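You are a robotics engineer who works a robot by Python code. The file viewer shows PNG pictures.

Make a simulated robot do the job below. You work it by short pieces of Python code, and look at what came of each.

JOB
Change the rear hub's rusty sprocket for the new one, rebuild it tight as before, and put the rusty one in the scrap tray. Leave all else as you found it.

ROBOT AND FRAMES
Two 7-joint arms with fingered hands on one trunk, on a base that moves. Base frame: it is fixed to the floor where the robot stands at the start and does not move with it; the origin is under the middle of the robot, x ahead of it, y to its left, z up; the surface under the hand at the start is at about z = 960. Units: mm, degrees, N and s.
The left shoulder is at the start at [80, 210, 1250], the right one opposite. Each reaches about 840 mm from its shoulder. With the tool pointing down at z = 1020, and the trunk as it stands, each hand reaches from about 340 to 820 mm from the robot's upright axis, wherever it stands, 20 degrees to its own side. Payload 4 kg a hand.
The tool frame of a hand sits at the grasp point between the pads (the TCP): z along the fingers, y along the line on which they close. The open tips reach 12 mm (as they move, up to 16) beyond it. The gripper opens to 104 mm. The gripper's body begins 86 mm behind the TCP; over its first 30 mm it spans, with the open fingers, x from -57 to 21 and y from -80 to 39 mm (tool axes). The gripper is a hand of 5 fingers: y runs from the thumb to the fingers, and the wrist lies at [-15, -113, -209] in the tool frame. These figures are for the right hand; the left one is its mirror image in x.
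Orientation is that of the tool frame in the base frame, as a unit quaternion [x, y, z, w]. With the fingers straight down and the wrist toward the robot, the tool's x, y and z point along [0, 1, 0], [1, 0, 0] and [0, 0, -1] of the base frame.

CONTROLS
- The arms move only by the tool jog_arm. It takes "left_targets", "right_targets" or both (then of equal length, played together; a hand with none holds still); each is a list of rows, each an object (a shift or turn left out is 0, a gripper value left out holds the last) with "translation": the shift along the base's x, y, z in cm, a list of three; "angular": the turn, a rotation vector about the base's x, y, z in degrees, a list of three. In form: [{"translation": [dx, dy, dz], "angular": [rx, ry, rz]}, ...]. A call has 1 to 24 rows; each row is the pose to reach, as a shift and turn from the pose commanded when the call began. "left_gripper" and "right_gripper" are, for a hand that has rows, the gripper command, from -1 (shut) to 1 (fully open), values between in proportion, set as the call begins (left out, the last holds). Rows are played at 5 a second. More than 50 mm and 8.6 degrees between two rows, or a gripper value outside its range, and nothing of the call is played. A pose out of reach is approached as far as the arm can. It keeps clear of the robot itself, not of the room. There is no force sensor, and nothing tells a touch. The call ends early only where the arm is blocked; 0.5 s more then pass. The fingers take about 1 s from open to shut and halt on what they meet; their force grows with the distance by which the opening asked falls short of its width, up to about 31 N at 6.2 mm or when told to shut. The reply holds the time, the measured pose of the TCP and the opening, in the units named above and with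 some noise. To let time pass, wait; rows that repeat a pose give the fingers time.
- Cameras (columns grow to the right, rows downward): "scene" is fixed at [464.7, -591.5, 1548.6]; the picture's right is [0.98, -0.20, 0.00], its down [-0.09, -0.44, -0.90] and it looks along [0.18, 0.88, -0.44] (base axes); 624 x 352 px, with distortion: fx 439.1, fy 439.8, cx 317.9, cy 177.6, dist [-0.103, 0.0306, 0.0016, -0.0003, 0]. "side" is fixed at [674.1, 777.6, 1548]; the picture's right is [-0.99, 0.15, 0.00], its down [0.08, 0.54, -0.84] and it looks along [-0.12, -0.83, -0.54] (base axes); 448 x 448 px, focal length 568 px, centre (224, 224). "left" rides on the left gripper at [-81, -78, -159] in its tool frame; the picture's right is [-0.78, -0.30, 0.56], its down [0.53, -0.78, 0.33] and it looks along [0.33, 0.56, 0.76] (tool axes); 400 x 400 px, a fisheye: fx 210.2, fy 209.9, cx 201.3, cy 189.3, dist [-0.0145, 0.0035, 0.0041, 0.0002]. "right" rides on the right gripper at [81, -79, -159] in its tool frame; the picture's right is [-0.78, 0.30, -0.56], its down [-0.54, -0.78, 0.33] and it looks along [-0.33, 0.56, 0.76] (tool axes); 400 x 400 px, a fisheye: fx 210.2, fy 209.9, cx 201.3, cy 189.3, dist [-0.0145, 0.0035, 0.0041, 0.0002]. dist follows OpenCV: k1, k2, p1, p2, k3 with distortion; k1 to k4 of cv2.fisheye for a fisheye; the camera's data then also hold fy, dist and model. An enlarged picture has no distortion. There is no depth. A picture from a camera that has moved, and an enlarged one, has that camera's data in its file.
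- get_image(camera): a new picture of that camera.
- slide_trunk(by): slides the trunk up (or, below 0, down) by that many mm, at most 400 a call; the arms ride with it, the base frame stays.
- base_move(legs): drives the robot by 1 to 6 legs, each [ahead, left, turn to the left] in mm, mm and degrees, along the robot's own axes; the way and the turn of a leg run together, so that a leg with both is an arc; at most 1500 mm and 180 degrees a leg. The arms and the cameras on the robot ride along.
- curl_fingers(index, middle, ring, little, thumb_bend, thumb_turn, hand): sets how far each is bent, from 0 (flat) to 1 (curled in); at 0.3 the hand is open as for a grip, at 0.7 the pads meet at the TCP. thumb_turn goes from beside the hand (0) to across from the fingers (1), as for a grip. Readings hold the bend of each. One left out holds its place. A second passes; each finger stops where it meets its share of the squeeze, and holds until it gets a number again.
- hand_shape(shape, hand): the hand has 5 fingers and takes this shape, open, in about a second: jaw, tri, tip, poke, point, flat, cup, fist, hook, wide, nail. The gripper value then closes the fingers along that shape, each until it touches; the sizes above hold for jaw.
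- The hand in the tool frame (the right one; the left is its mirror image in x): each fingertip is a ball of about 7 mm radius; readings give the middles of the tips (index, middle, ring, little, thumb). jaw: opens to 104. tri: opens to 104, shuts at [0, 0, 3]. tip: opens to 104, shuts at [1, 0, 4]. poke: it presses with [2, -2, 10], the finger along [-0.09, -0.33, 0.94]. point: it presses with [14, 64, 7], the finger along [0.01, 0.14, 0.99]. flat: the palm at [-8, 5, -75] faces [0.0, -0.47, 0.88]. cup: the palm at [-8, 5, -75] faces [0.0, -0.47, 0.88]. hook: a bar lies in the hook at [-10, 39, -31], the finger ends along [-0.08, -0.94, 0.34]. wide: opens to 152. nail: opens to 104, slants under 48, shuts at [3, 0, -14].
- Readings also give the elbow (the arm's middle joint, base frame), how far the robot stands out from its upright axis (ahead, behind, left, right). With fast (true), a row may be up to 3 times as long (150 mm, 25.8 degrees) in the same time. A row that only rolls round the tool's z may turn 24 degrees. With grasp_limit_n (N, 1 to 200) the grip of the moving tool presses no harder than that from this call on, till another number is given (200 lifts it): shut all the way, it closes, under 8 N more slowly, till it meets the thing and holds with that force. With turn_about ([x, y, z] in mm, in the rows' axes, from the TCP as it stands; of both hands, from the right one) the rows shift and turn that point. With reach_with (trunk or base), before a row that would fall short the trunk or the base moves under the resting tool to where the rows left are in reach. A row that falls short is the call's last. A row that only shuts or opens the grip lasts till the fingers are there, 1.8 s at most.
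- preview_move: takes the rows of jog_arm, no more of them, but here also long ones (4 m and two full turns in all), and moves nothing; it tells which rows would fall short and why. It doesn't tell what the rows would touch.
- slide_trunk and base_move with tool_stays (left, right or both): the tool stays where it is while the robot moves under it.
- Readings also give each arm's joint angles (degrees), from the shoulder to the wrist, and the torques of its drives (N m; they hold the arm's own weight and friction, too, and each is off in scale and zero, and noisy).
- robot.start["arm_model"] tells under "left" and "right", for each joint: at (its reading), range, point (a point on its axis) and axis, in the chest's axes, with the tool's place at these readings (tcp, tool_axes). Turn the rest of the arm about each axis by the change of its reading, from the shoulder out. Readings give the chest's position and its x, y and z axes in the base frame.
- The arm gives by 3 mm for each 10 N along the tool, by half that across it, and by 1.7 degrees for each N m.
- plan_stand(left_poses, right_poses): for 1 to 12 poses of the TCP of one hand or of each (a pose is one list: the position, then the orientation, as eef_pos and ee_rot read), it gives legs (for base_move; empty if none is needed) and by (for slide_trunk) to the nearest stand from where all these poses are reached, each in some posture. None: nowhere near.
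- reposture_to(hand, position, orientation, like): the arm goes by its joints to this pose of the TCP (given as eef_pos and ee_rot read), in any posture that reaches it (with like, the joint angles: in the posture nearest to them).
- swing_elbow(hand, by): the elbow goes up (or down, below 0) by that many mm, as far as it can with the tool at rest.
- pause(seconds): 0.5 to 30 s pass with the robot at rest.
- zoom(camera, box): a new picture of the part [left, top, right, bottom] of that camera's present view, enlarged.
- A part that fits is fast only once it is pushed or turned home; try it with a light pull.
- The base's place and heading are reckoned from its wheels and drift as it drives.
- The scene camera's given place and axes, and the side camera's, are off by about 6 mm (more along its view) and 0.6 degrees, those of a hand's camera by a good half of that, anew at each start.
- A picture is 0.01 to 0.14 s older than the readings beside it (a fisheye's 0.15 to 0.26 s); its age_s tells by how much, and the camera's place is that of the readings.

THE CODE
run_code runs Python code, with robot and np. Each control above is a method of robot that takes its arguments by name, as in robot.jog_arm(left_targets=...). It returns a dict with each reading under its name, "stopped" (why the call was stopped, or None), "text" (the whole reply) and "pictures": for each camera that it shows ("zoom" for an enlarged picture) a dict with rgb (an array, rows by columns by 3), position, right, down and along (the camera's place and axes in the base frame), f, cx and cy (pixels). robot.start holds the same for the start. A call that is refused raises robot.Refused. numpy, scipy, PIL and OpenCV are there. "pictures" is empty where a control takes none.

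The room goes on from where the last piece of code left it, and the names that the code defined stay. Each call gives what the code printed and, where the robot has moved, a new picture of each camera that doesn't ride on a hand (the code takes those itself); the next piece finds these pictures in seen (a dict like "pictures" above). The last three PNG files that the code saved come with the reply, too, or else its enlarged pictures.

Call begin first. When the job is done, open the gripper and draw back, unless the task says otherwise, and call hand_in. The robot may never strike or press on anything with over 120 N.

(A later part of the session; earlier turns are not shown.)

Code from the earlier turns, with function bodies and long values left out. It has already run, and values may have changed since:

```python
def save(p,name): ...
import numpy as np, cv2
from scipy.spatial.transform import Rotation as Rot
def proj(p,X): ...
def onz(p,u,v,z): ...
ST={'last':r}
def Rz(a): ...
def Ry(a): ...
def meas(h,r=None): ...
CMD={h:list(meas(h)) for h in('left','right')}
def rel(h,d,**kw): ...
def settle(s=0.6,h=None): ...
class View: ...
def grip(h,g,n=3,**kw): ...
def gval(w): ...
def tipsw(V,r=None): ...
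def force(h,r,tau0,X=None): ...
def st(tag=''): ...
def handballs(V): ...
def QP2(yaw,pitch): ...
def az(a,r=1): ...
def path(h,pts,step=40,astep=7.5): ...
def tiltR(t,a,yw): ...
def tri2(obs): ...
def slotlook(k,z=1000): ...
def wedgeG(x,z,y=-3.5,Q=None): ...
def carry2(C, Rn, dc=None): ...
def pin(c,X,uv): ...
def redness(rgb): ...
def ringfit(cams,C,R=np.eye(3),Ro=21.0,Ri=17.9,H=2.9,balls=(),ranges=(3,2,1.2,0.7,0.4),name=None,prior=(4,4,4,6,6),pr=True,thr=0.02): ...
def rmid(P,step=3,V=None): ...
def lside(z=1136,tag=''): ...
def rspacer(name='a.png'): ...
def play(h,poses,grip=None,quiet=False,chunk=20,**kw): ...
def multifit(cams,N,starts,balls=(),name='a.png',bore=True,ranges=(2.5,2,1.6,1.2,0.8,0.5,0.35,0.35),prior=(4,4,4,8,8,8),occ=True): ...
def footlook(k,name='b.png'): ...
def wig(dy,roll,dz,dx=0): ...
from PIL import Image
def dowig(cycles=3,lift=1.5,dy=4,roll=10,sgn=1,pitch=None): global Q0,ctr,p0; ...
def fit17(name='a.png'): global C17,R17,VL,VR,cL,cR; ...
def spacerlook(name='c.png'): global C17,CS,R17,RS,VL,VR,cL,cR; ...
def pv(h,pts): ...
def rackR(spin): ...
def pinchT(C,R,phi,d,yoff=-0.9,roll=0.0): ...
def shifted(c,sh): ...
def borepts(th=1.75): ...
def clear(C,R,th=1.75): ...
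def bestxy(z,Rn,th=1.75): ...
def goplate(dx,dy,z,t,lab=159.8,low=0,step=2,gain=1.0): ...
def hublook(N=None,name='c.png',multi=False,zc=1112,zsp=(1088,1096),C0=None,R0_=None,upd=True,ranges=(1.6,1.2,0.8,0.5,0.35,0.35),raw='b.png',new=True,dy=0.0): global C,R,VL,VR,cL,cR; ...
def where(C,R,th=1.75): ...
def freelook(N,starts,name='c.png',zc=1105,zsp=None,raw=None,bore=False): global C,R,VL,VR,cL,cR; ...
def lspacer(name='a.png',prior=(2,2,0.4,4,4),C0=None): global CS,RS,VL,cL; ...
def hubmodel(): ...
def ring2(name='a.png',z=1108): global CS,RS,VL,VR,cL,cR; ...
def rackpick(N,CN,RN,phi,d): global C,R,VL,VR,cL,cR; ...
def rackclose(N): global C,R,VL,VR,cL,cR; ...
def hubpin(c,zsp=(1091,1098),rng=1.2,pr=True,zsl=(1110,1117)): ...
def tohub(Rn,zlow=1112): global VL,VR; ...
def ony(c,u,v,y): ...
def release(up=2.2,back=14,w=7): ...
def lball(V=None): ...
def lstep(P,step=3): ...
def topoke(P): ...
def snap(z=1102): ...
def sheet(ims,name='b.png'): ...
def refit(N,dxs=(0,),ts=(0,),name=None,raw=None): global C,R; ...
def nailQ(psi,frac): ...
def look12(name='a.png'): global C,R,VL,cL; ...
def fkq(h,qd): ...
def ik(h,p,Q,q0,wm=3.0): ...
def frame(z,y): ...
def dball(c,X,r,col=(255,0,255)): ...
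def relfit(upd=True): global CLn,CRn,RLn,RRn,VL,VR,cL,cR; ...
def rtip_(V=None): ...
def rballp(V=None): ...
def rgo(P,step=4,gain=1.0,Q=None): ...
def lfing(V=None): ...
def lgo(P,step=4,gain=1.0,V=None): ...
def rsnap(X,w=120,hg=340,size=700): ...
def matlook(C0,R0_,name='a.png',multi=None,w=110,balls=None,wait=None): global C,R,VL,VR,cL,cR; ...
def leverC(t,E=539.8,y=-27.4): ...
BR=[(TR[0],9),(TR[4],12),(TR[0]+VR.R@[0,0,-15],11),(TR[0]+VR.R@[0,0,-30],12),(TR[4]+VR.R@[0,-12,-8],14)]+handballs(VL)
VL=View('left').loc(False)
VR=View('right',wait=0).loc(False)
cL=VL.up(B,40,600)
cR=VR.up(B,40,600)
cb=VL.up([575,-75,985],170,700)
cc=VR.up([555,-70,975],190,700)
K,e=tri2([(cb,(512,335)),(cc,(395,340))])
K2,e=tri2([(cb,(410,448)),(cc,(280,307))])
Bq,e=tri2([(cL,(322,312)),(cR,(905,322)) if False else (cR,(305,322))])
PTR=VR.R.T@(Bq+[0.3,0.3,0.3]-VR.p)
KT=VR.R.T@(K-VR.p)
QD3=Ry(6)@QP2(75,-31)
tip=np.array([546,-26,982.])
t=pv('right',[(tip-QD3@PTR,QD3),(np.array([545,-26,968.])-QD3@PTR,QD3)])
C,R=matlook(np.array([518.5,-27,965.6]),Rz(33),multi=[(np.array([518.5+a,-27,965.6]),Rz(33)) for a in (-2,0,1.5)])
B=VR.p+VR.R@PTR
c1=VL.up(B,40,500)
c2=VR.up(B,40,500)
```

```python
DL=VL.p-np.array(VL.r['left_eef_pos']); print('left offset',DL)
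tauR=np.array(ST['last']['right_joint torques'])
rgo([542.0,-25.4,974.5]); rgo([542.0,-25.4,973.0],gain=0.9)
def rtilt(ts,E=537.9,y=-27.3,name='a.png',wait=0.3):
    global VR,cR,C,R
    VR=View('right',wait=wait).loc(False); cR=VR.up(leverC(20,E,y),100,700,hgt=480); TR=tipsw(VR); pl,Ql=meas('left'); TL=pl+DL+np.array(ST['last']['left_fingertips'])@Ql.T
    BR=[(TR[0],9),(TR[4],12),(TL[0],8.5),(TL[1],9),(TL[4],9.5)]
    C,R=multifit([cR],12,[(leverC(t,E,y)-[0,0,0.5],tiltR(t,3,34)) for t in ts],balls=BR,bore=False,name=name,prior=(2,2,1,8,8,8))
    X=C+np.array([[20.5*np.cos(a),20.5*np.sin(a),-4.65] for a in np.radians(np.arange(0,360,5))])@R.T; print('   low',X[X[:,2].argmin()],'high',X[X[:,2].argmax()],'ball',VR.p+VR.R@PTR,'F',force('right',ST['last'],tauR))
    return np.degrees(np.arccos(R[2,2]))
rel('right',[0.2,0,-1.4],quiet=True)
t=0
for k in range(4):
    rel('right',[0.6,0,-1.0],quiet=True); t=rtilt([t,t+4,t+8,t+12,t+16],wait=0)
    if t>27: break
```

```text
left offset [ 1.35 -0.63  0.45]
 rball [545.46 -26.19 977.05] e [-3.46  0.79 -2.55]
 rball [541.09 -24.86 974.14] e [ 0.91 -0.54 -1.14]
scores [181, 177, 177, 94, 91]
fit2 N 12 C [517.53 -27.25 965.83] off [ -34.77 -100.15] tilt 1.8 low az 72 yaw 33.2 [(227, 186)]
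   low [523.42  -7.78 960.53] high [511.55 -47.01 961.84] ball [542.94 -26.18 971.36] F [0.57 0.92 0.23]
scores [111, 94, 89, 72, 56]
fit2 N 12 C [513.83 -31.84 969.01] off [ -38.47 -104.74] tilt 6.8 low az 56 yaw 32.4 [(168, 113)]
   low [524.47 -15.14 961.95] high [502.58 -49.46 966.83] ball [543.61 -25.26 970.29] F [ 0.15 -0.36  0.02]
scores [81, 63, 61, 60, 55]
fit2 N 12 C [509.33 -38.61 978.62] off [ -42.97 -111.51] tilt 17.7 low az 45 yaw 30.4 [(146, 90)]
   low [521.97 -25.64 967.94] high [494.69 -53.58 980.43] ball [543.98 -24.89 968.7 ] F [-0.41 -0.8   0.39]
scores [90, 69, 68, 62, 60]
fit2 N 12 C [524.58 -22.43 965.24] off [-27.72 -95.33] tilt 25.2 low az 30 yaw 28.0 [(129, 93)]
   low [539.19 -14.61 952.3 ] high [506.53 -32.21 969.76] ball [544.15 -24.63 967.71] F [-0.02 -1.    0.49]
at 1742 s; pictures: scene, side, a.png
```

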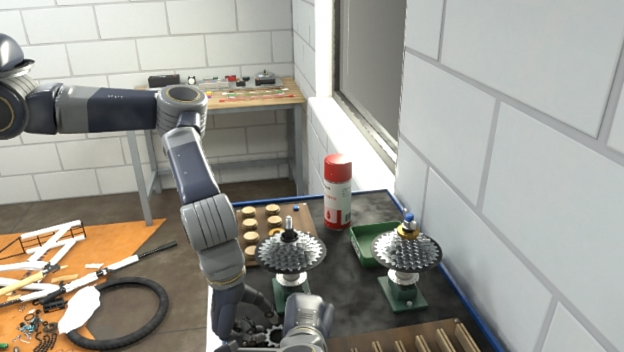

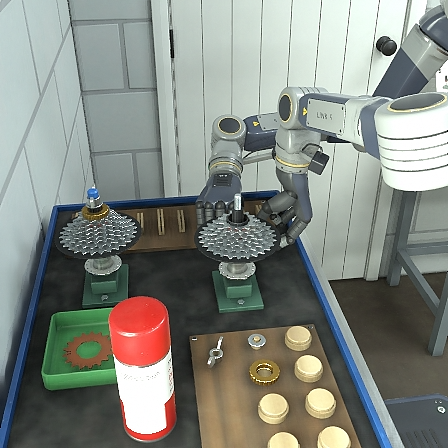

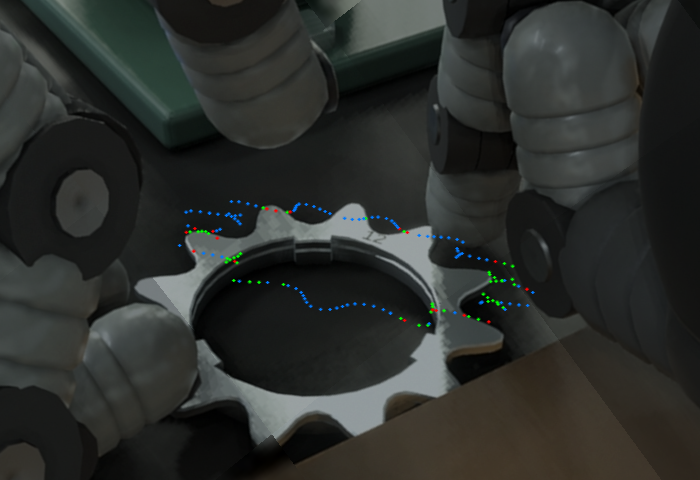

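```python
rel('right',[1.5,0,8],step=4,quiet=True); rel('left',[-4,0,0],quiet=True)
C,R=matlook(np.array([514,-28,965.8]),Rz(33),multi=[(np.array([514+a,-28+b,965.8]),Rz(33+d)) for a in (-2,0,2) for b in (-1,1) for d in (-4,3)])
B=VR.p+VR.R@PTR; c1=VL.up(B,40,500); c2=VR.up(B,40,500)
for c in (c1,c2): dball(c,B,7)
Image.fromarray(np.hstack([c1['rgb'],c2['rgb']])).save('b.png'); print(VR.r['right_fingertips'][0])
```

```text
scores [333, 333, 332, 329, 326, 325, 323, 321, 320, 316, 252, 194]
fit2 N 12 C [512.49 -29.8  965.44] off [ -39.81 -102.7 ] tilt 0.8 low az 86 yaw 28.3 [(208, 153), (273, 187)]
 obs 1 1 label az 28.3 right ball [545.43 -25.71 975.8 ] collar low [514.89  -9.51 960.52] high [510.08 -50.22 961.06]
 left tips world [[477.9, -19.8, 974.6], [478.5, -36.4, 974.6], [503.5, -27.4, 1001.1]] ring frame r [36.01 34.62  9.21] ang [135.83 162.93 139.81] z [ 9.29  9.03 35.65]
[1.7, 1.3, 2.3]
at 1744 s; pictures: scene, side, a.png, b.png
```

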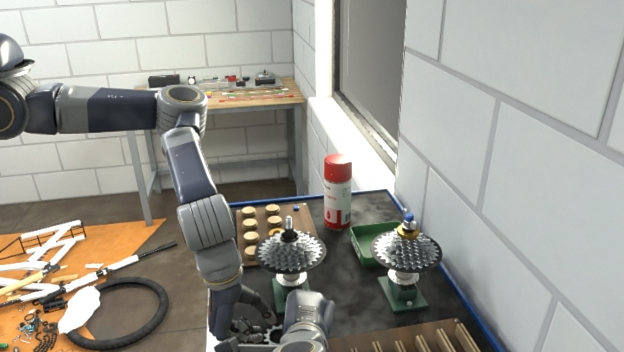

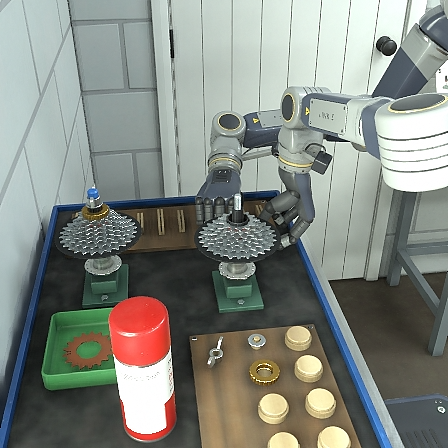

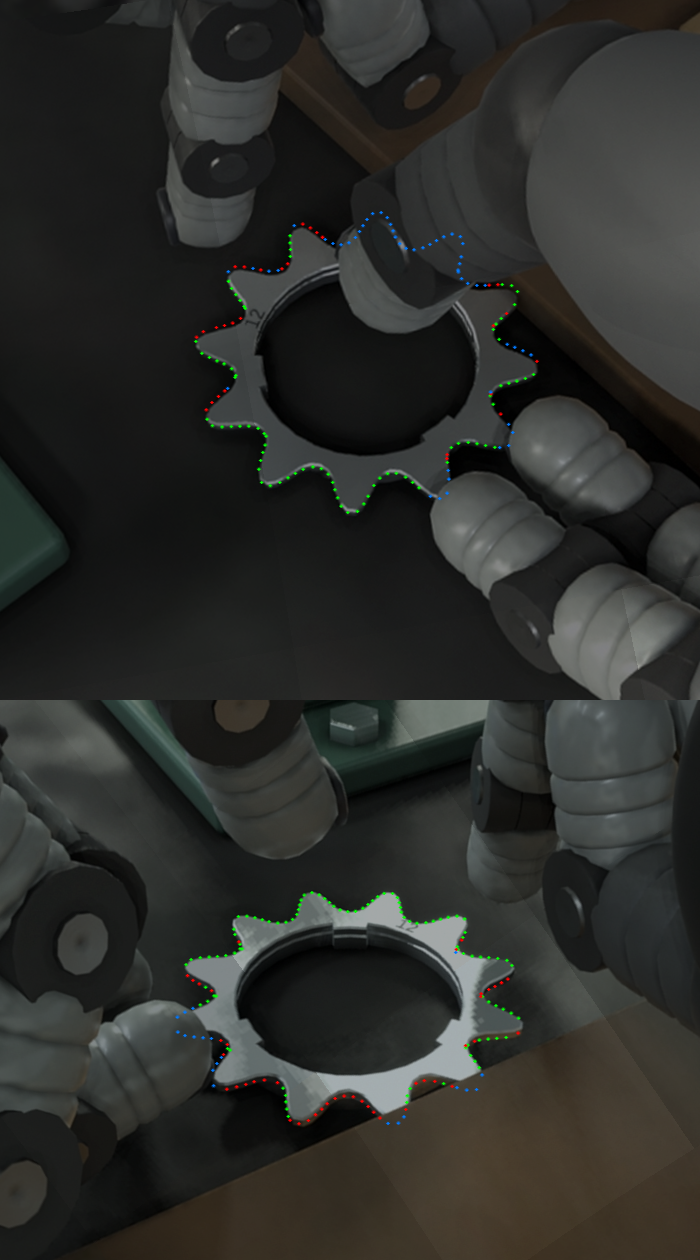

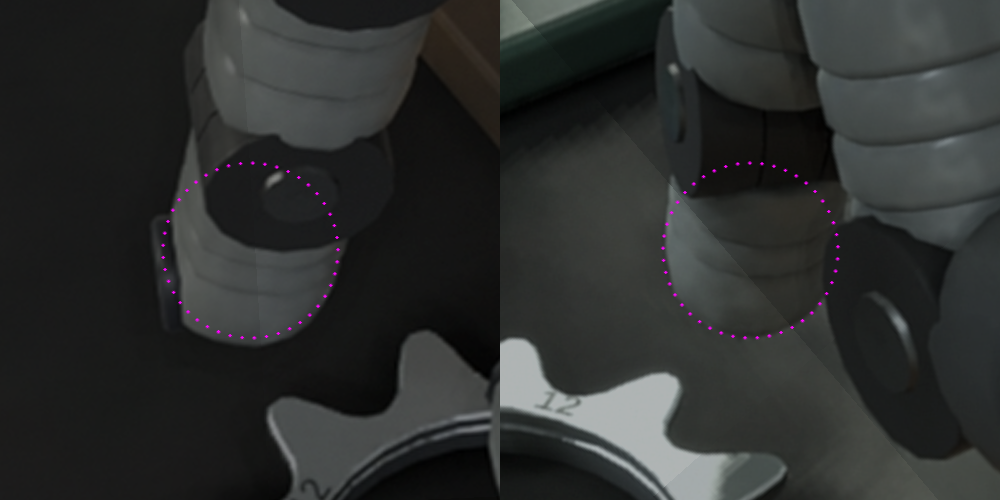

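```python
rel('right',[-28,-1,0],step=8,quiet=True); rgo([517,-25,975]); rgo([517.5,-24.5,967.6],step=3)
rel('right',[9.5,13,0],step=3,quiet=True); settle(0.5); print(rballp(),force('right',ST['last'],tauR))
rel('right',[-3,-4,0],quiet=True); rel('right',[0,0,12],step=6,quiet=True)
QD3=Ry(6)@QP2(79,-36); tip=np.array([548,-18,980.]); print('MCP when pressing',np.array([544,-18,969.])+QD3@(KT-PTR))
play('right',path('right',[(tip-QD3@PTR,QD3)],step=8,astep=4),quiet=True)
C,R=matlook(np.array([520,-20,965.6]),Rz(30),multi=[(np.array([520+a,-20+b,965.6]),Rz(29+d)) for a in (-1.5,1.5) for b in (-1.5,1.5) for d in (-5,5)])
```

```text
rball [518.57 -27.16 976.25] e [-1.57  2.16 -1.25]
 rball [517.04 -24.69 975.01] e [ 0.46  0.19 -7.41]
[525.96 -12.08 967.57] [ 0.19 -0.8   0.71]
MCP when pressing [533.18 -87.57 989.07]
scores [370, 367, 365, 363, 361, 351, 174, 159]
fit2 N 12 C [518.52 -19.45 965.44] off [-33.78 -92.35] tilt 1.6 low az 83 yaw 31.4 [(207, 149), (301, 211)]
 obs 1 1 label az 31.3 right ball [546.17 -16.58 982.02] collar low [521.58   0.68 960.21] high [515.43 -39.84 961.38]
 left tips world [[477.9, -19.6, 974.4], [478.5, -36.1, 974.3], [503.9, -26.3, 1000.8]] ring frame r [40.7  43.47 16.7 ] ang [149.14 171.57 176.46] z [ 8.78  8.27 35.1 ]
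at 1753 s; pictures: scene, side, a.png
```

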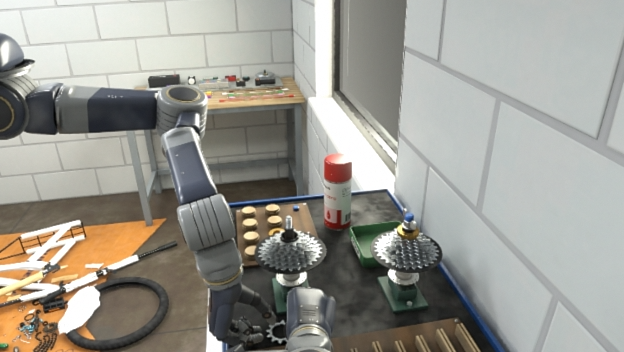

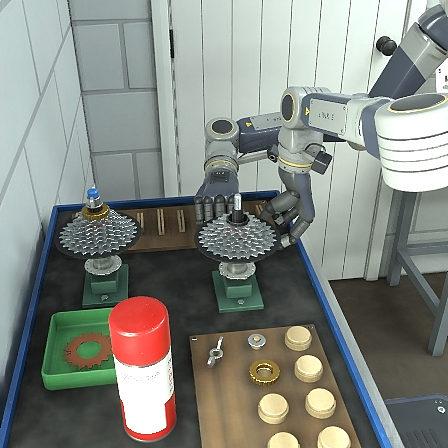

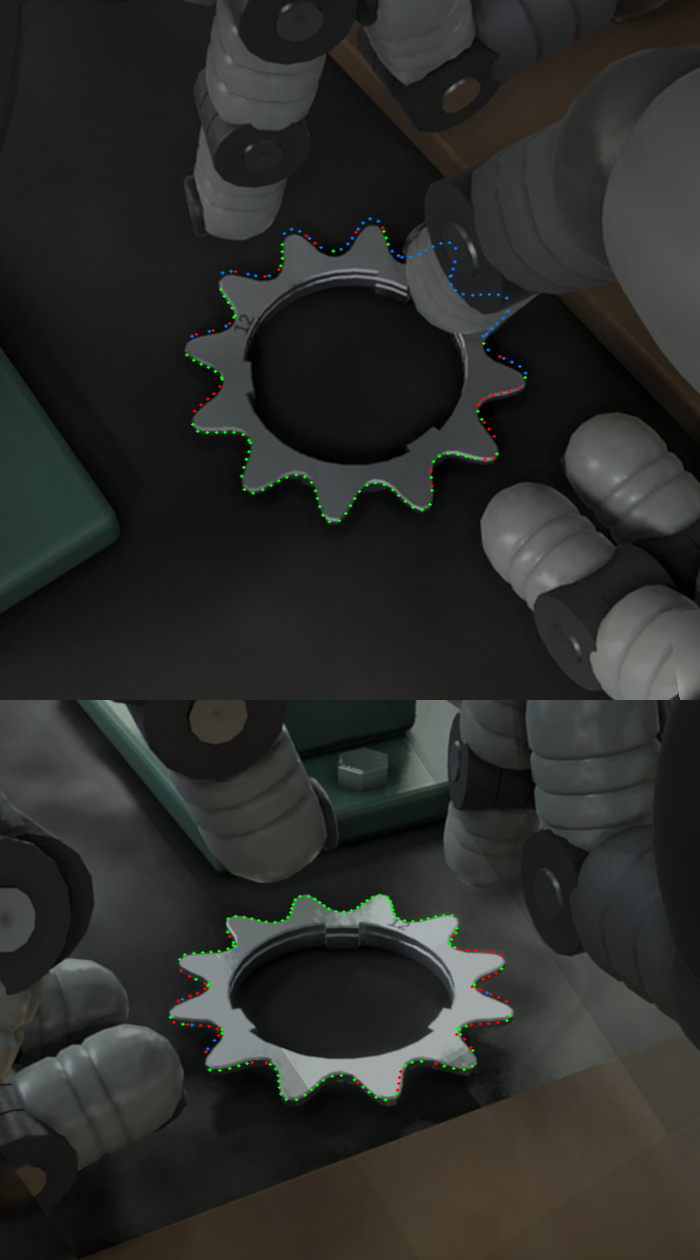

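```python
CW=np.array([518.5,-19.5,965.2]); RW=Rz(31.4)
rel('left',[4.5,7.8,0],step=5,quiet=True); rgo([541.8,-19,975.5])
def ringpin(V,c,Cw,Rw,balls):
    C1,R1=multifit([c],12,[(Cw+[a,b,0],Rw) for a,b in ((0,0),(1.5,0),(-1.5,0),(0,1.5),(0,-1.5))],balls=balls,bore=False,name=None,prior=(3,3,3,2,2,4))
    o=np.array(c['position']); v=(C1-o)/np.linalg.norm(C1-o); e=Cw-C1; e-=v*(e@v); print('  pin',V.h,e); return e
def both():
    global VL,VR,cL,cR,BR
    VL=View('left'); VR=View('right',wait=0).loc(False); VL.p=VL.p+DL
    cL=VL.up(CW,110,700); cR=VR.up(CW,110,700,hgt=560); TR=tipsw(VR)
    BR=[(TR[0],9),(TR[4],12),(TR[0]+VR.R@[0,5,-15],11)]+handballs(VL)
both()
print(cL['position'],VL.p+VL.R@[-81,-78,-159],np.array(VL.r['left_eef_pos'])+VL.R@[-81,-78,-159])
eL=ringpin(VL,cL,CW,RW,BR); eR=ringpin(VR,cR,CW,RW,BR)
B=VR.p+VR.R@PTR+eR; c1=shifted(VL.up(B,40,500),eL); c2=shifted(VR.up(B,40,500),eR); print(B,proj(c1,[B]),proj(c2,[B]))
for c in (c1,c2): dball(c,B,6.6)
Image.fromarray(np.hstack([c1['rgb'],c2['rgb']])).save('b.png')
```

```text
rball [546.15 -16.59 981.96] e [-4.35 -2.41 -6.46]
[ 432.78   54.98 1158.77] [ 431.55   57.53 1158.41] [ 430.56   57.53 1157.61]
scores [197, 197, 197, 197, 196]
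fit2 N 12 C [518.28 -20.09 964.77] off [-34.02 -92.99] tilt 0.9 low az -38 yaw 31.5 [(210, 198)]
  pin left [0.4  0.43 0.01]
scores [201, 200, 198, 198, 196]
fit2 N 12 C [519.55 -17.98 964.48] off [-32.75 -90.88] tilt 1.4 low az 90 yaw 31.2 [(257, 202)]
  pin right [-0.29 -0.13 -0.37]
[541.61 -19.4  974.98] [[257.25 251.  ]] [[252.   244.34]]
at 1756 s; pictures: scene, side, b.png
```

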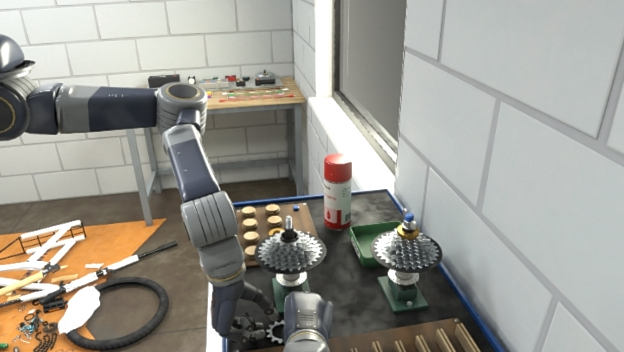

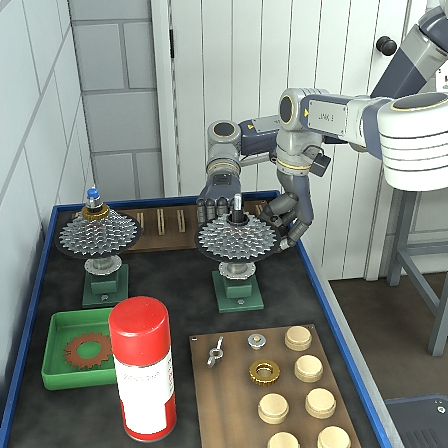

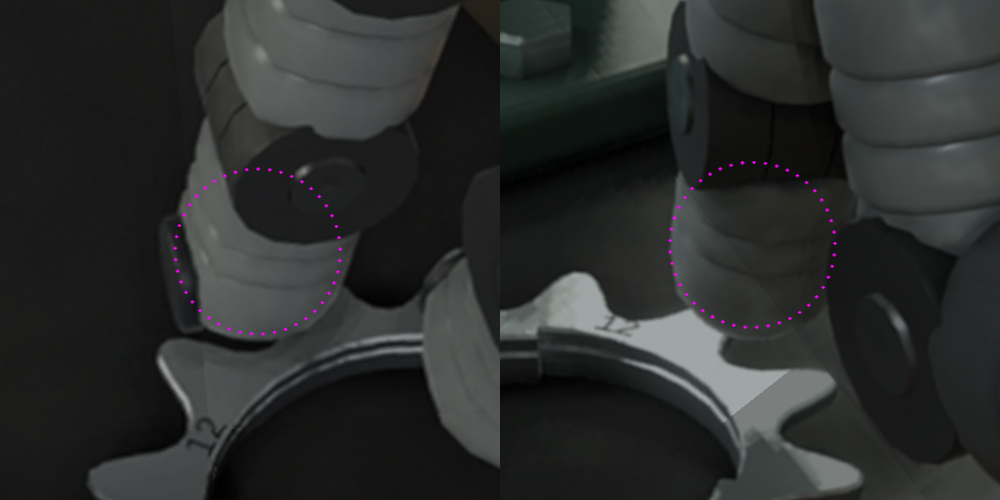

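```python
tauR=np.array(ST['last']['right_joint torques']); EL=eL.copy(); ER=eR.copy()
def tilt2(ts,E=539.0,y=-19.5,name='a.png',wait=0.0,lab=31.4,lows=(1,),starts=None):
    global VL,VR,cL,cR,C,R
    VL=View('left',wait=wait); VR=View('right',wait=0).loc(False); VL.p=VL.p+DL+EL; VR.p=VR.p+ER
    X0=leverC(np.mean(ts),E,y); cL=VL.up(X0,100,700,hgt=600); cR=VR.up(X0,100,700,hgt=480); TR=tipsw(VR)
    BR=[(TR[0],9),(TR[4],12),(TR[0]+VR.R@[0,5,-15],11)]+handballs(VL)
    C,R=multifit([cL,cR],12,starts or [(leverC(t,E,y)-[0,0,0.3],tiltR(t,lo,lab)) for t in ts for lo in lows],balls=BR,bore=False,name=name,prior=(2,2,2,8,8,6))
    X=C+np.array([[20.5*np.cos(a),20.5*np.sin(a),-4.65] for a in np.radians(np.arange(0,360,5))])@R.T; b=R.T@(VR.p+VR.R@PTR-C)
    print('   low',X[X[:,2].argmin()],'high',X[X[:,2].argmax()],'ball',VR.p+VR.R@PTR,'r %.1f z %.1f'%(np.hypot(*b[:2]),b[2]),'F',force('right',ST['last'],tauR))
    return np.degrees(np.arccos(R[2,2]))
rel('right',[0.6,0,-2.6],step=2,quiet=True); t=tilt2([0,4,8],wait=0.3)
for k in range(3):
    rel('right',[0.3 if t<5 else 0.55,0,-1.0],quiet=True); t=tilt2([t,t+4,t+8,t+12])
    if t>27: break
```

```text
Traceback (most recent call last):
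  File "code339", line 11, in <module>
    rel('right',[0.6,0,-2.6],step=2,quiet=True); t=tilt2([0,4,8],wait=0.3)
                                                   ~~~~~^^^^^^^^^^^^^^^^^^
  File "code339", line 4, in tilt2
    VL=View('left',wait=wait); VR=View('right',wait=0).loc(False); VL.p=VL.p+DL+EL; VR.p=VR.p+ER
  File "code19", line 4, in __init__
    if wait: settle(wait)
             ~~~~~~^^^^^^
  File "code9", line 3, in settle
    r=robot.pause(seconds=s); ST['last']=r
Refused: 0.3 is not a number from 0.5 to 30
at 1757 s; pictures: scene, side
```

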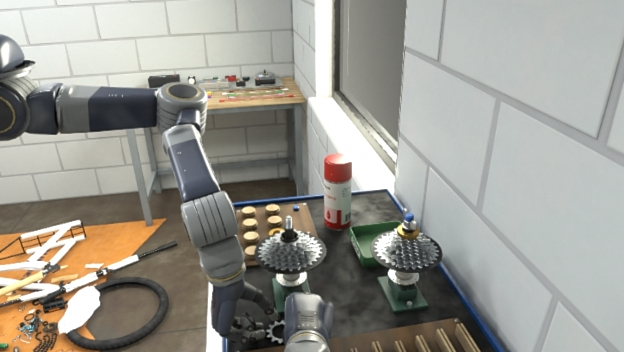

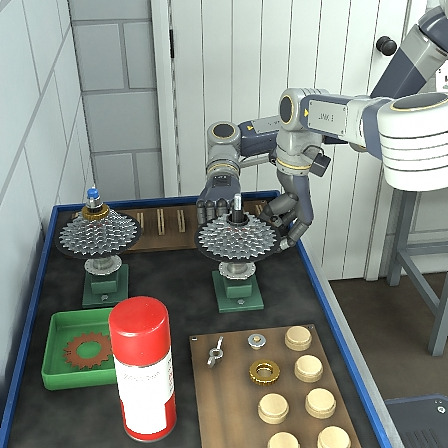

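```python
t=tilt2([0,4,8])
for k in range(3):
    rel('right',[0.3 if t<5 else 0.55,0,-1.0],quiet=True); t=tilt2([t,t+4,t+8,t+12],wait=0.5)
    if t>27: break
```

```text
scores [335, 330, 322]
fit2 N 12 C [518.52 -19.52 965.06] off [-33.78 -92.42] tilt 1.7 low az 67 yaw 31.2 [(202, 162), (242, 174)]
   low [526.72  -0.9  959.79] high [510.2  -38.4  961.04] ball [542.18 -18.5  971.98] r 23.6 z 7.2 F [ 0.72  1.79 -1.16]
scores [327, 325, 324, 162]
fit2 N 12 C [518.49 -19.61 965.25] off [-33.81 -92.51] tilt 1.7 low az 74 yaw 31.2 [(198, 161), (243, 174)]
   low [525.05  -0.35 959.98] high [511.85 -39.14 961.22] ball [542.63 -19.32 971.84] r 24.1 z 6.8 F [ 0.05  0.26 -0.37]
scores [337, 336, 326, 162]
fit2 N 12 C [518.83 -19.56 966.34] off [-33.47 -92.46] tilt 3.9 low az 22 yaw 31.3 [(198, 147), (245, 184)]
   low [537.6  -12.26 960.31] high [499.48 -27.1  963.09] ball [542.95 -19.72 970.96] r 23.8 z 6.1 F [0.26 0.58 0.52]
scores [422, 332, 327, 168]
fit2 N 12 C [520.35 -19.83 969.62] off [-31.95 -92.73] tilt 15.3 low az -4 yaw 31.3 [(207, 176), (266, 251)]
   low [538.86 -20.92 959.73] high [499.38 -18.56 970.54] ball [543.38 -19.69 969.25] r 22.3 z 5.7 F [0.76 0.47 1.48]
at 1760 s; pictures: scene, side, a.png
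```

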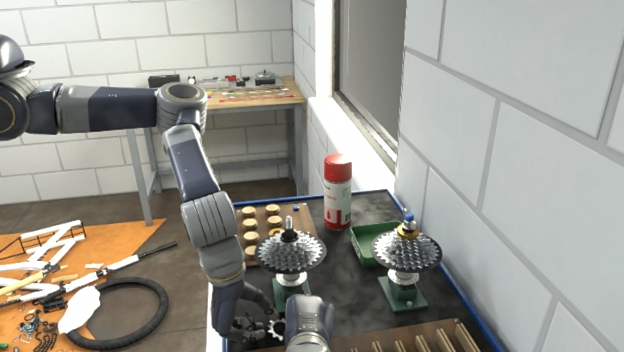

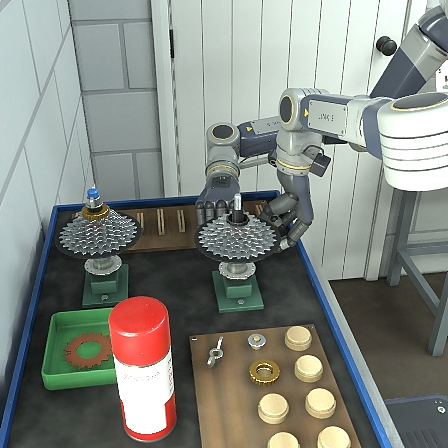

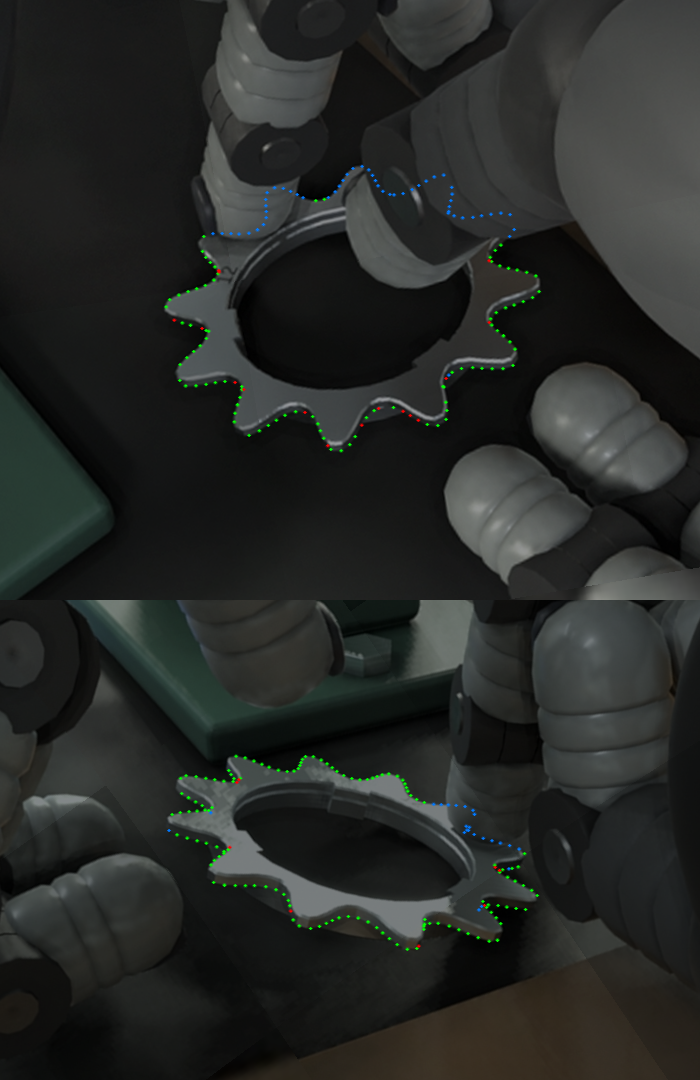

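```python
for k in range(4):
    rel('right',[0.85,0,-0.55],quiet=True); t0=t; t=tilt2([t-3,t,t+3,t+6,t+9],wait=0,lows=(-2,))
    if t>28.5 or t<t0-1.5: break
```

```text
scores [255, 204, 191, 134, 127]
fit2 N 12 C [519.1  -23.06 973.36] off [-33.2  -95.96] tilt 28.3 low az 10 yaw 26.7 [(167, 132), (211, 138)]
   low [534.55 -19.54 959.55] high [499.31 -27.36 978.99] ball [543.63 -19.69 968.72] r 24.0 z 7.7 F [0.05 0.55 0.31]
scores [114, 113, 107, 91, 83]
fit2 N 12 C [523.14 -22.84 976.82] off [-29.16 -95.74] tilt 26.0 low az -4 yaw 23.9 [(26, 16), (140, 89)]
   low [539.43 -24.54 963.65] high [502.78 -20.81 981.64] ball [545.51 -19.09 968.87] r 23.9 z 2.5 F [1.13 0.07 3.67]
at 1763 s; pictures: scene, side, a.png
```

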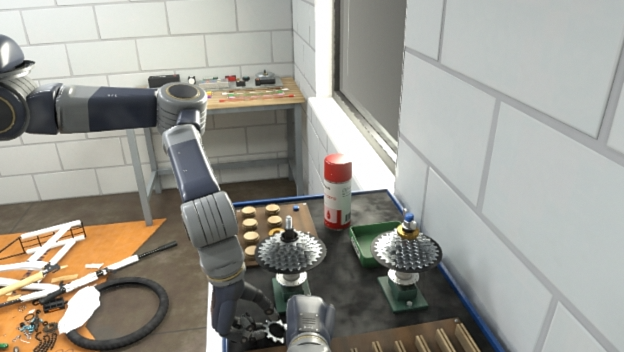

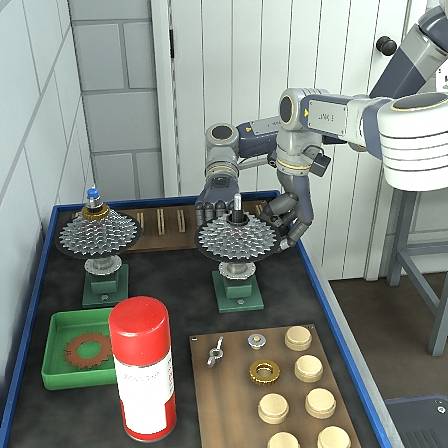

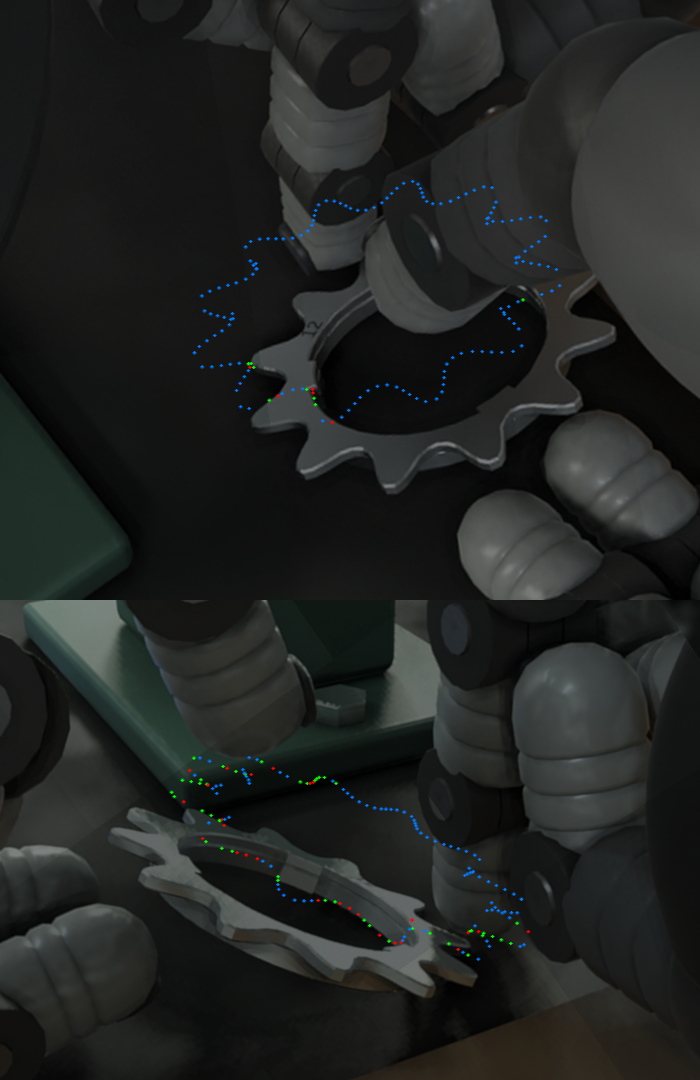

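```python
S=[(leverC(t,E,y)-[0,0,0.3],tiltR(t,lo,lb)) for t in (16,23) for E,y in ((531,-27),(529,-26),(533,-26),(531,-29)) for lo,lb in ((20,26),(35,22))]
t=tilt2([20],E=531,y=-27,starts=S,wait=0); print(VR.r['right_fingertips'][0], tipsw(VL)[[0,1,4]])
```

```text
scores [314, 297, 272, 264, 230, 214, 205, 187, 175, 170, 150, 142, 141, 135, 113, 108]
fit2 N 12 C [512.5  -24.11 973.41] off [-39.8  -97.01] tilt 26.0 low az 6 yaw 24.4 [(207, 163), (246, 142)]
   low [528.83 -22.78 960.24] high [492.12 -25.85 978.23] ball [545.51 -19.1  968.88] r 32.0 z 10.6 F [1.13 0.07 3.67]
[4.7, -9.4, -1.0] [[ 482.4   -12.05  975.42]
 [ 483.11  -28.63  975.37]
 [ 508.44  -18.7  1001.85]]
at 1763 s; pictures: a.png
```

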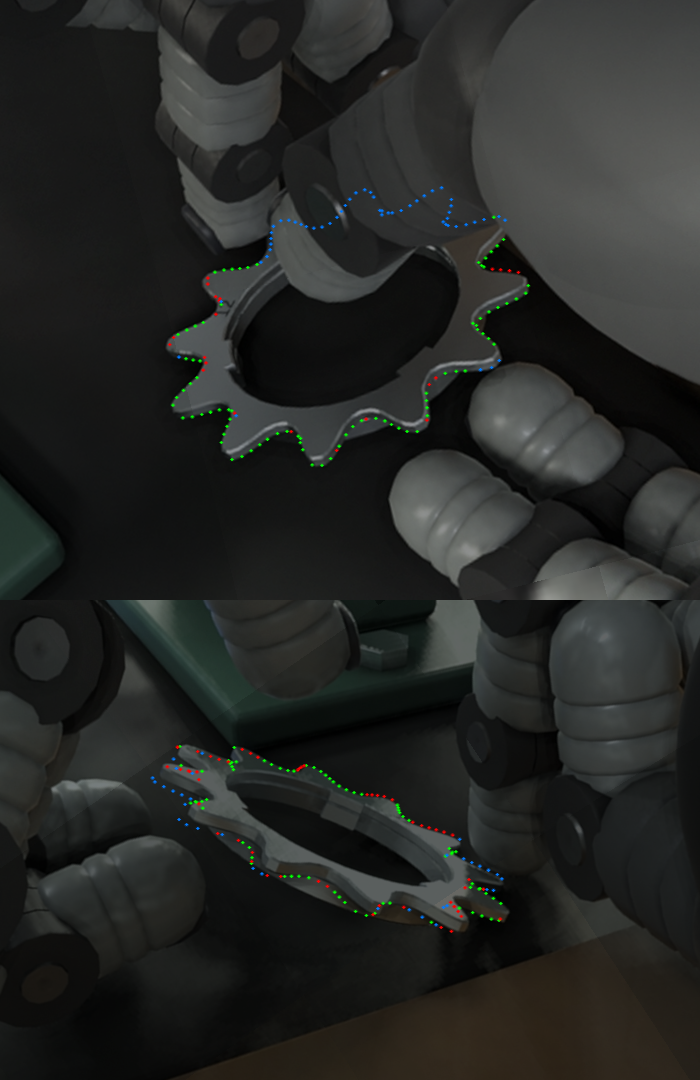

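```python
F0=(tipsw(VL)[0]+tipsw(VL)[1])/2; tau0=np.array(ST['last']['left_joint torques']); c0=CMD['left'][0].copy(); Qc=CMD['left'][1]
play('left',path('left',[(c0+np.array([483,-25.3,972.8])-F0,Qc),(c0+np.array([492.3,-25.0,972.9])-F0,Qc)],step=3),quiet=True); st()
S=[(leverC(t,E,y)-[0,0,0.3],tiltR(t,lo,lb)) for t in (25,29,33) for E,y in ((529,-24),(531,-24)) for lo,lb in ((4,24.4),)]
t=tilt2([28],E=529,y=-24,starts=S,wait=0)
def ringtips():
    T=(tipsw(VL)[[0,1,4]]-C)@R; print(' tips r',np.hypot(T[:,0],T[:,1]),'ang',np.degrees(np.arctan2(T[:,1],T[:,0])),'z',T[:,2],'| n in tool',VL.R.T@R[:,2],'world',tipsw(VL)[[0,1,4]].round(1).tolist())
ringtips()
```

```text
pos [501.  -25.1 988.5] err [ 0.36 -2.18  1.73] rot [-0.11  0.25  0.2 ] w 21.8 [[-8.5, 17.9, 3.7], [8.1, 18.1, 3.6], [-0.4, -18.9, 3.0]] F [-0.26  0.25 -0.25] t7 -0.06
scores [219, 217, 212, 201, 173, 171]
fit2 N 12 C [516.98 -25.4  974.37] off [-35.32 -98.3 ] tilt 27.1 low az 9 yaw 30.4 [(167, 118), (185, 112)]
   low [532.79 -22.18 960.9 ] high [496.98 -29.29 979.56] ball [544.78 -19.29 967.94] r 28.3 z 7.2 F [ 0.61  1.53 -0.65]
 tips r [23.7  22.18 10.36] ang [126.22 168.42 147.98] z [-11.79 -12.72  22.96] | n in tool [-0.05 -0.95 -0.31] world [[492.0, -16.7, 973.0], [492.7, -33.3, 973.0], [518.0, -23.4, 999.5]]
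at 1765 s; pictures: scene, side, a.png
```

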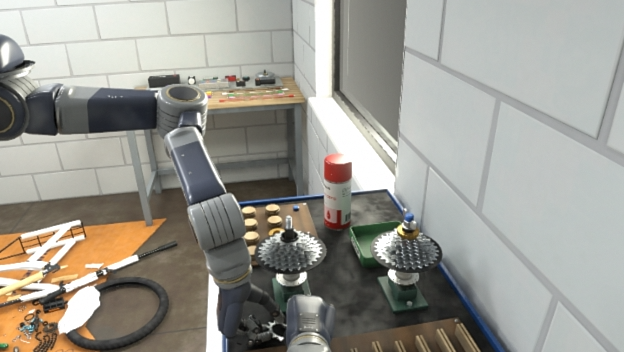

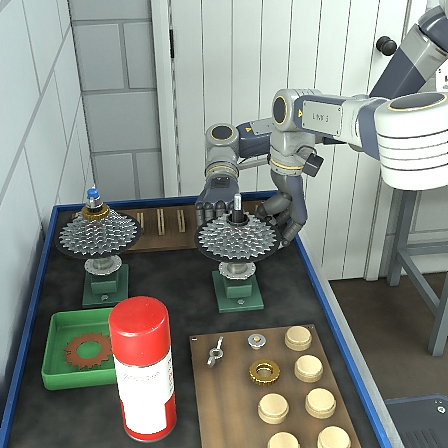

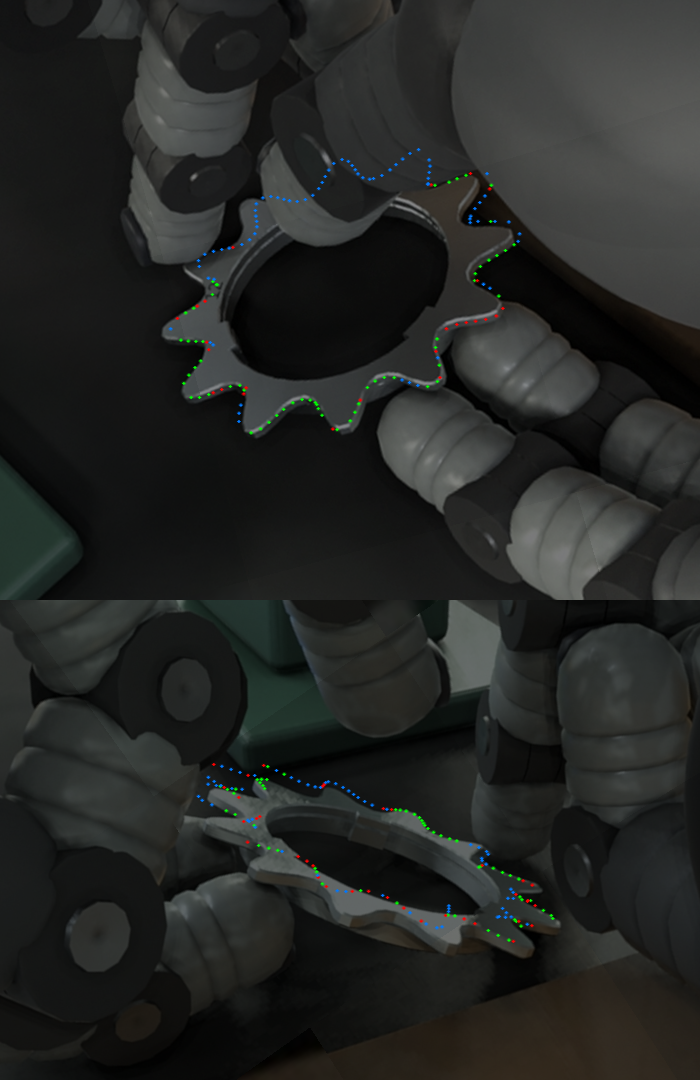

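```python
S=[(leverC(t,E,y)-[0,0,0.5],tiltR(t,lo,lb)) for t in (19,23) for E,y in ((533,-25),(535,-25),(534,-23.5)) for lo,lb in ((4,30),(10,28),(0,33))]
t=tilt2([23],E=534,y=-25,starts=S,wait=0.5); ringtips(); print(VR.r['right_fingertips'][0])
```

```text
scores [406, 405, 404, 403, 402, 402, 402, 401, 400, 398, 397, 229, 229, 215, 195, 179, 175, 166]
fit2 N 12 C [517.98 -25.33 972.  ] off [-34.32 -98.23] tilt 23.3 low az 12 yaw 33.8 [(195, 174), (247, 227)]
   low [534.77 -22.72 959.63] high [497.59 -28.68 975.83] ball [544.79 -19.26 967.97] r 26.8 z 7.2 F [ 0.59  0.79 -0.53]
 tips r [26.17 24.79 10.65] ang [125.51 163.32 146.55] z [-8.41 -9.53 25.39] | n in tool [-0.06 -0.92 -0.38] world [[491.9, -16.6, 973.1], [492.6, -33.2, 973.0], [518.0, -23.3, 999.5]]
[1.9, 1.2, 2.5]
at 1765 s; pictures: scene, side, a.png
```

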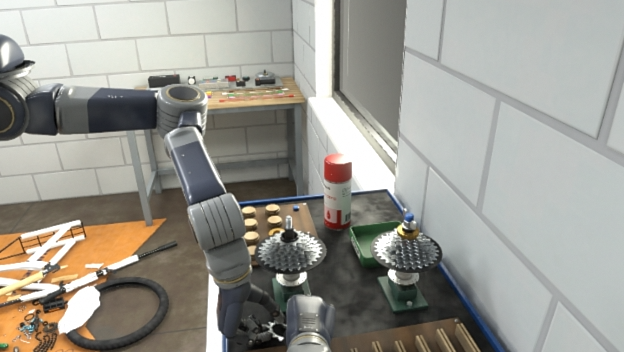

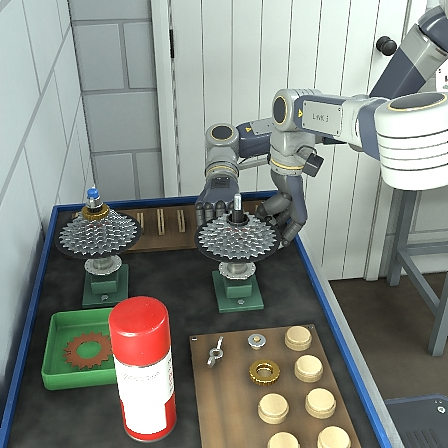

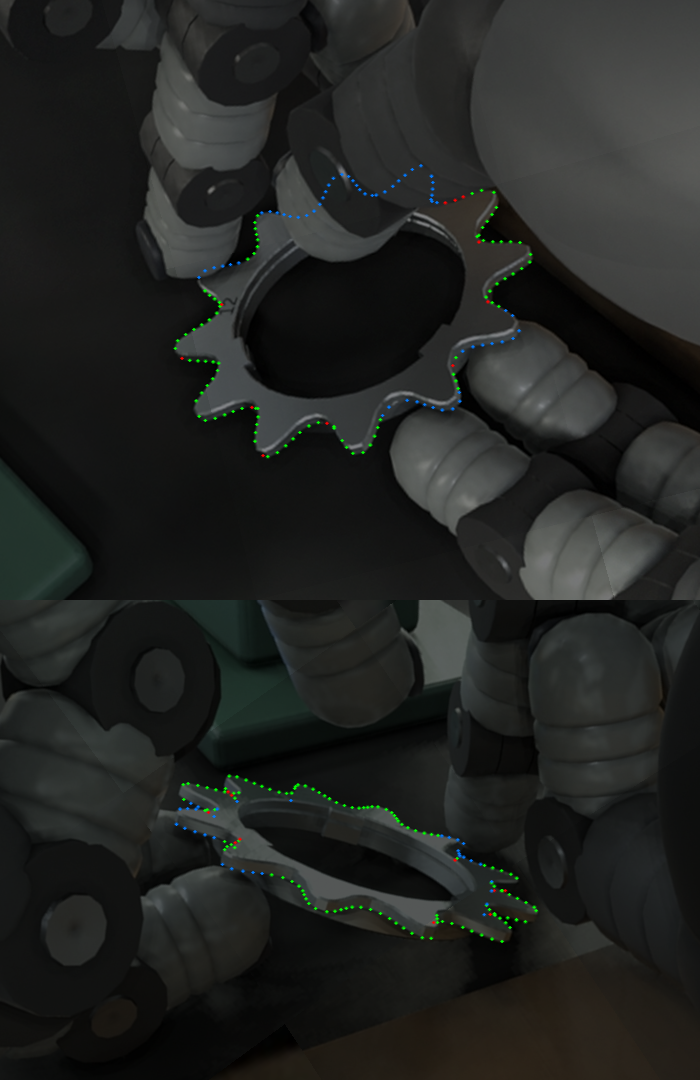

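```python
rel('right',[1.2,-1.5,0],quiet=True); rel('right',[-0.8,-3.0,-0.3],quiet=True)
def again(dts=(-2,2,6),wait=0.5,dx=(0,1.5)):
    t0=np.degrees(np.arccos(R[2,2])); lo=np.degrees(np.arctan2(R[1,2],R[0,2])); X=C+np.array([[20.5*np.cos(a),20.5*np.sin(a),-4.65] for a in np.radians(np.arange(0,360,5))])@R.T; Pv=X[X[:,2].argmin()]
    S=[]
    for d in dts:
        D=Rot.from_rotvec(np.radians(d)*az(lo+90)).as_matrix()
        for x in dx: S.append((Pv+D@(C-Pv)+[x,0,0],D@R))
    t=tilt2([t0],E=Pv[0],y=C[1],starts=S,wait=wait); ringtips(); print(' label az %.1f'%np.degrees(np.arctan2(R[1,0],R[0,0]))); return t
rel('left',[3,0,0],step=1.5,quiet=True); st(); t=again(dts=(-1,3,7))
```

```text
pos [503.4 -24.6 988.4] err [-0.24 -1.68  1.63] rot [-0.06  0.36  0.31] w 21.8 [[-8.5, 17.9, 3.7], [8.1, 18.1, 3.6], [-0.4, -18.9, 3.0]] F [-1.    0.42  1.67] t7 -0.07
scores [427, 425, 425, 290, 266, 240]
fit2 N 12 C [519.27 -26.1  973.11] off [-33.03 -99.  ] tilt 27.0 low az -1 yaw 32.6 [(209, 183), (267, 240)]
   low [535.41 -26.69 959.66] high [498.9  -25.47 978.27] ball [545.66 -23.99 967.72] r 26.1 z 7.2 F [0.18 0.34 0.37]
 tips r [23.24 21.46 10.41] ang [121.54 164.9  127.47] z [-11.91 -11.54  23.49] | n in tool [ 0.03 -0.95 -0.31] world [[495.1, -16.2, 972.1], [495.9, -32.7, 972.0], [521.2, -22.8, 998.5]]
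 label az 36.3
at 1768 s; pictures: scene, side, a.png
```

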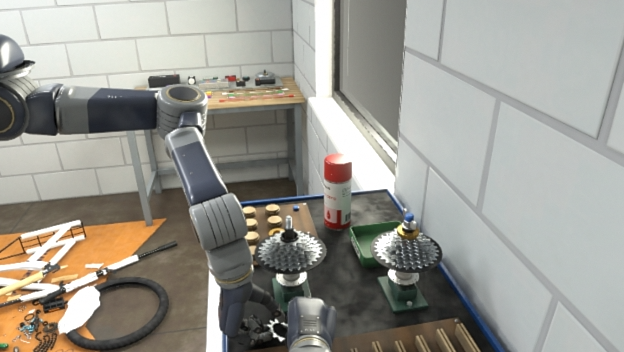

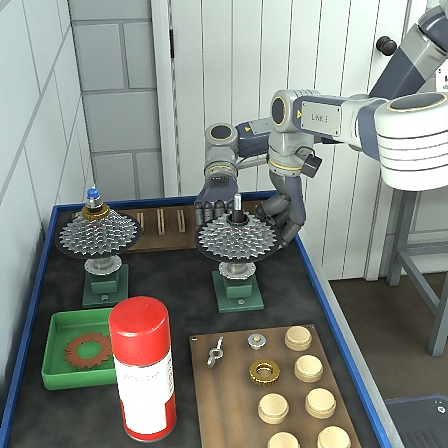

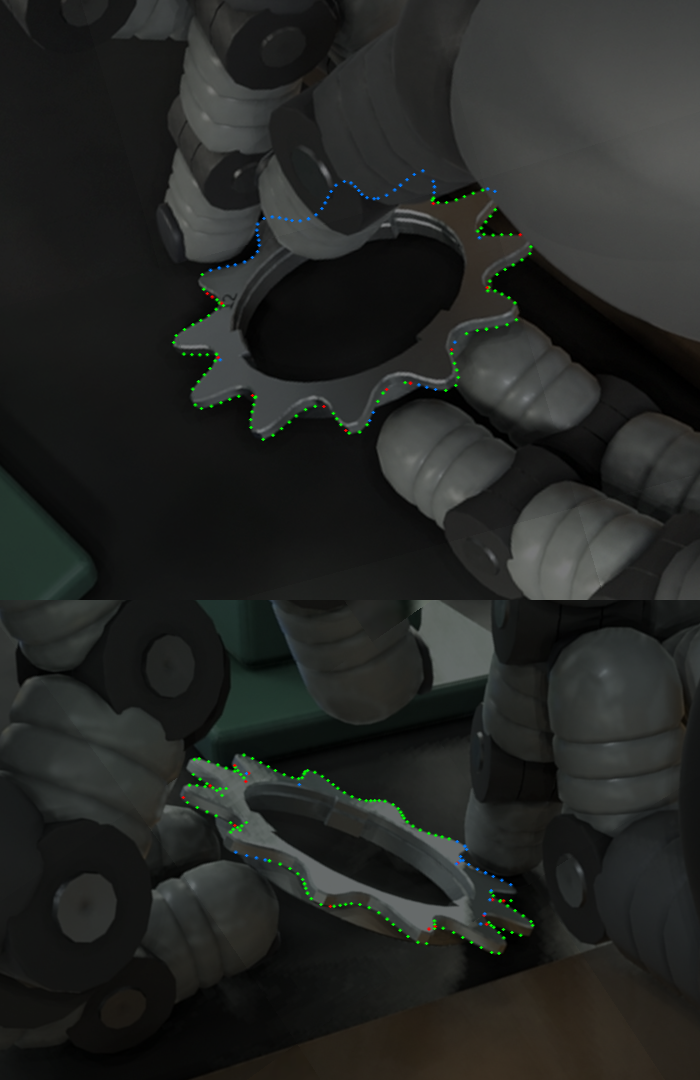

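```python
rel('left',[2.0,-2.2,0.9],step=1.5,quiet=True)
w,T=grip('left',gval(12),n=5,grasp_limit_n=4); print(w,T[[0,1,4]].tolist()); st()
t=again(dts=(4,7,10),dx=(0,1.5))
```

```text
11.0 [[-8.8, 12.3, 3.2], [8.8, 12.6, 4.1], [1.1, -14.1, 2.8]]
 pos [505.3 -27.  989.4] err [-0.34 -1.88  1.73] rot [-0.03  0.33  0.24] w 11.0 [[-8.8, 12.3, 3.2], [8.8, 12.6, 4.1], [1.1, -14.1, 2.8]] F [-0.2   0.12  0.41] t7 0.0
scores [346, 229, 229, 226, 221, 212]
fit2 N 12 C [520.35 -28.67 976.91] off [ -31.95 -101.57] tilt 35.7 low az 4 yaw 35.6 [(150, 137), (244, 213)]
   low [534.3  -28.5  961.18] high [500.99 -29.25 985.07] ball [545.7  -23.99 967.69] r 26.3 z 7.5 F [ 0.31  1.24 -0.25]
 tips r [20.72 17.27 13.2 ] ang [111.95 166.29 139.52] z [-10.   -10.61  16.01] | n in tool [-0.01 -0.99 -0.17] world [[500.0, -18.1, 978.6], [501.4, -35.7, 977.8], [518.9, -27.0, 997.5]]
 label az 42.4
at 1771 s; pictures: scene, side, a.png
```

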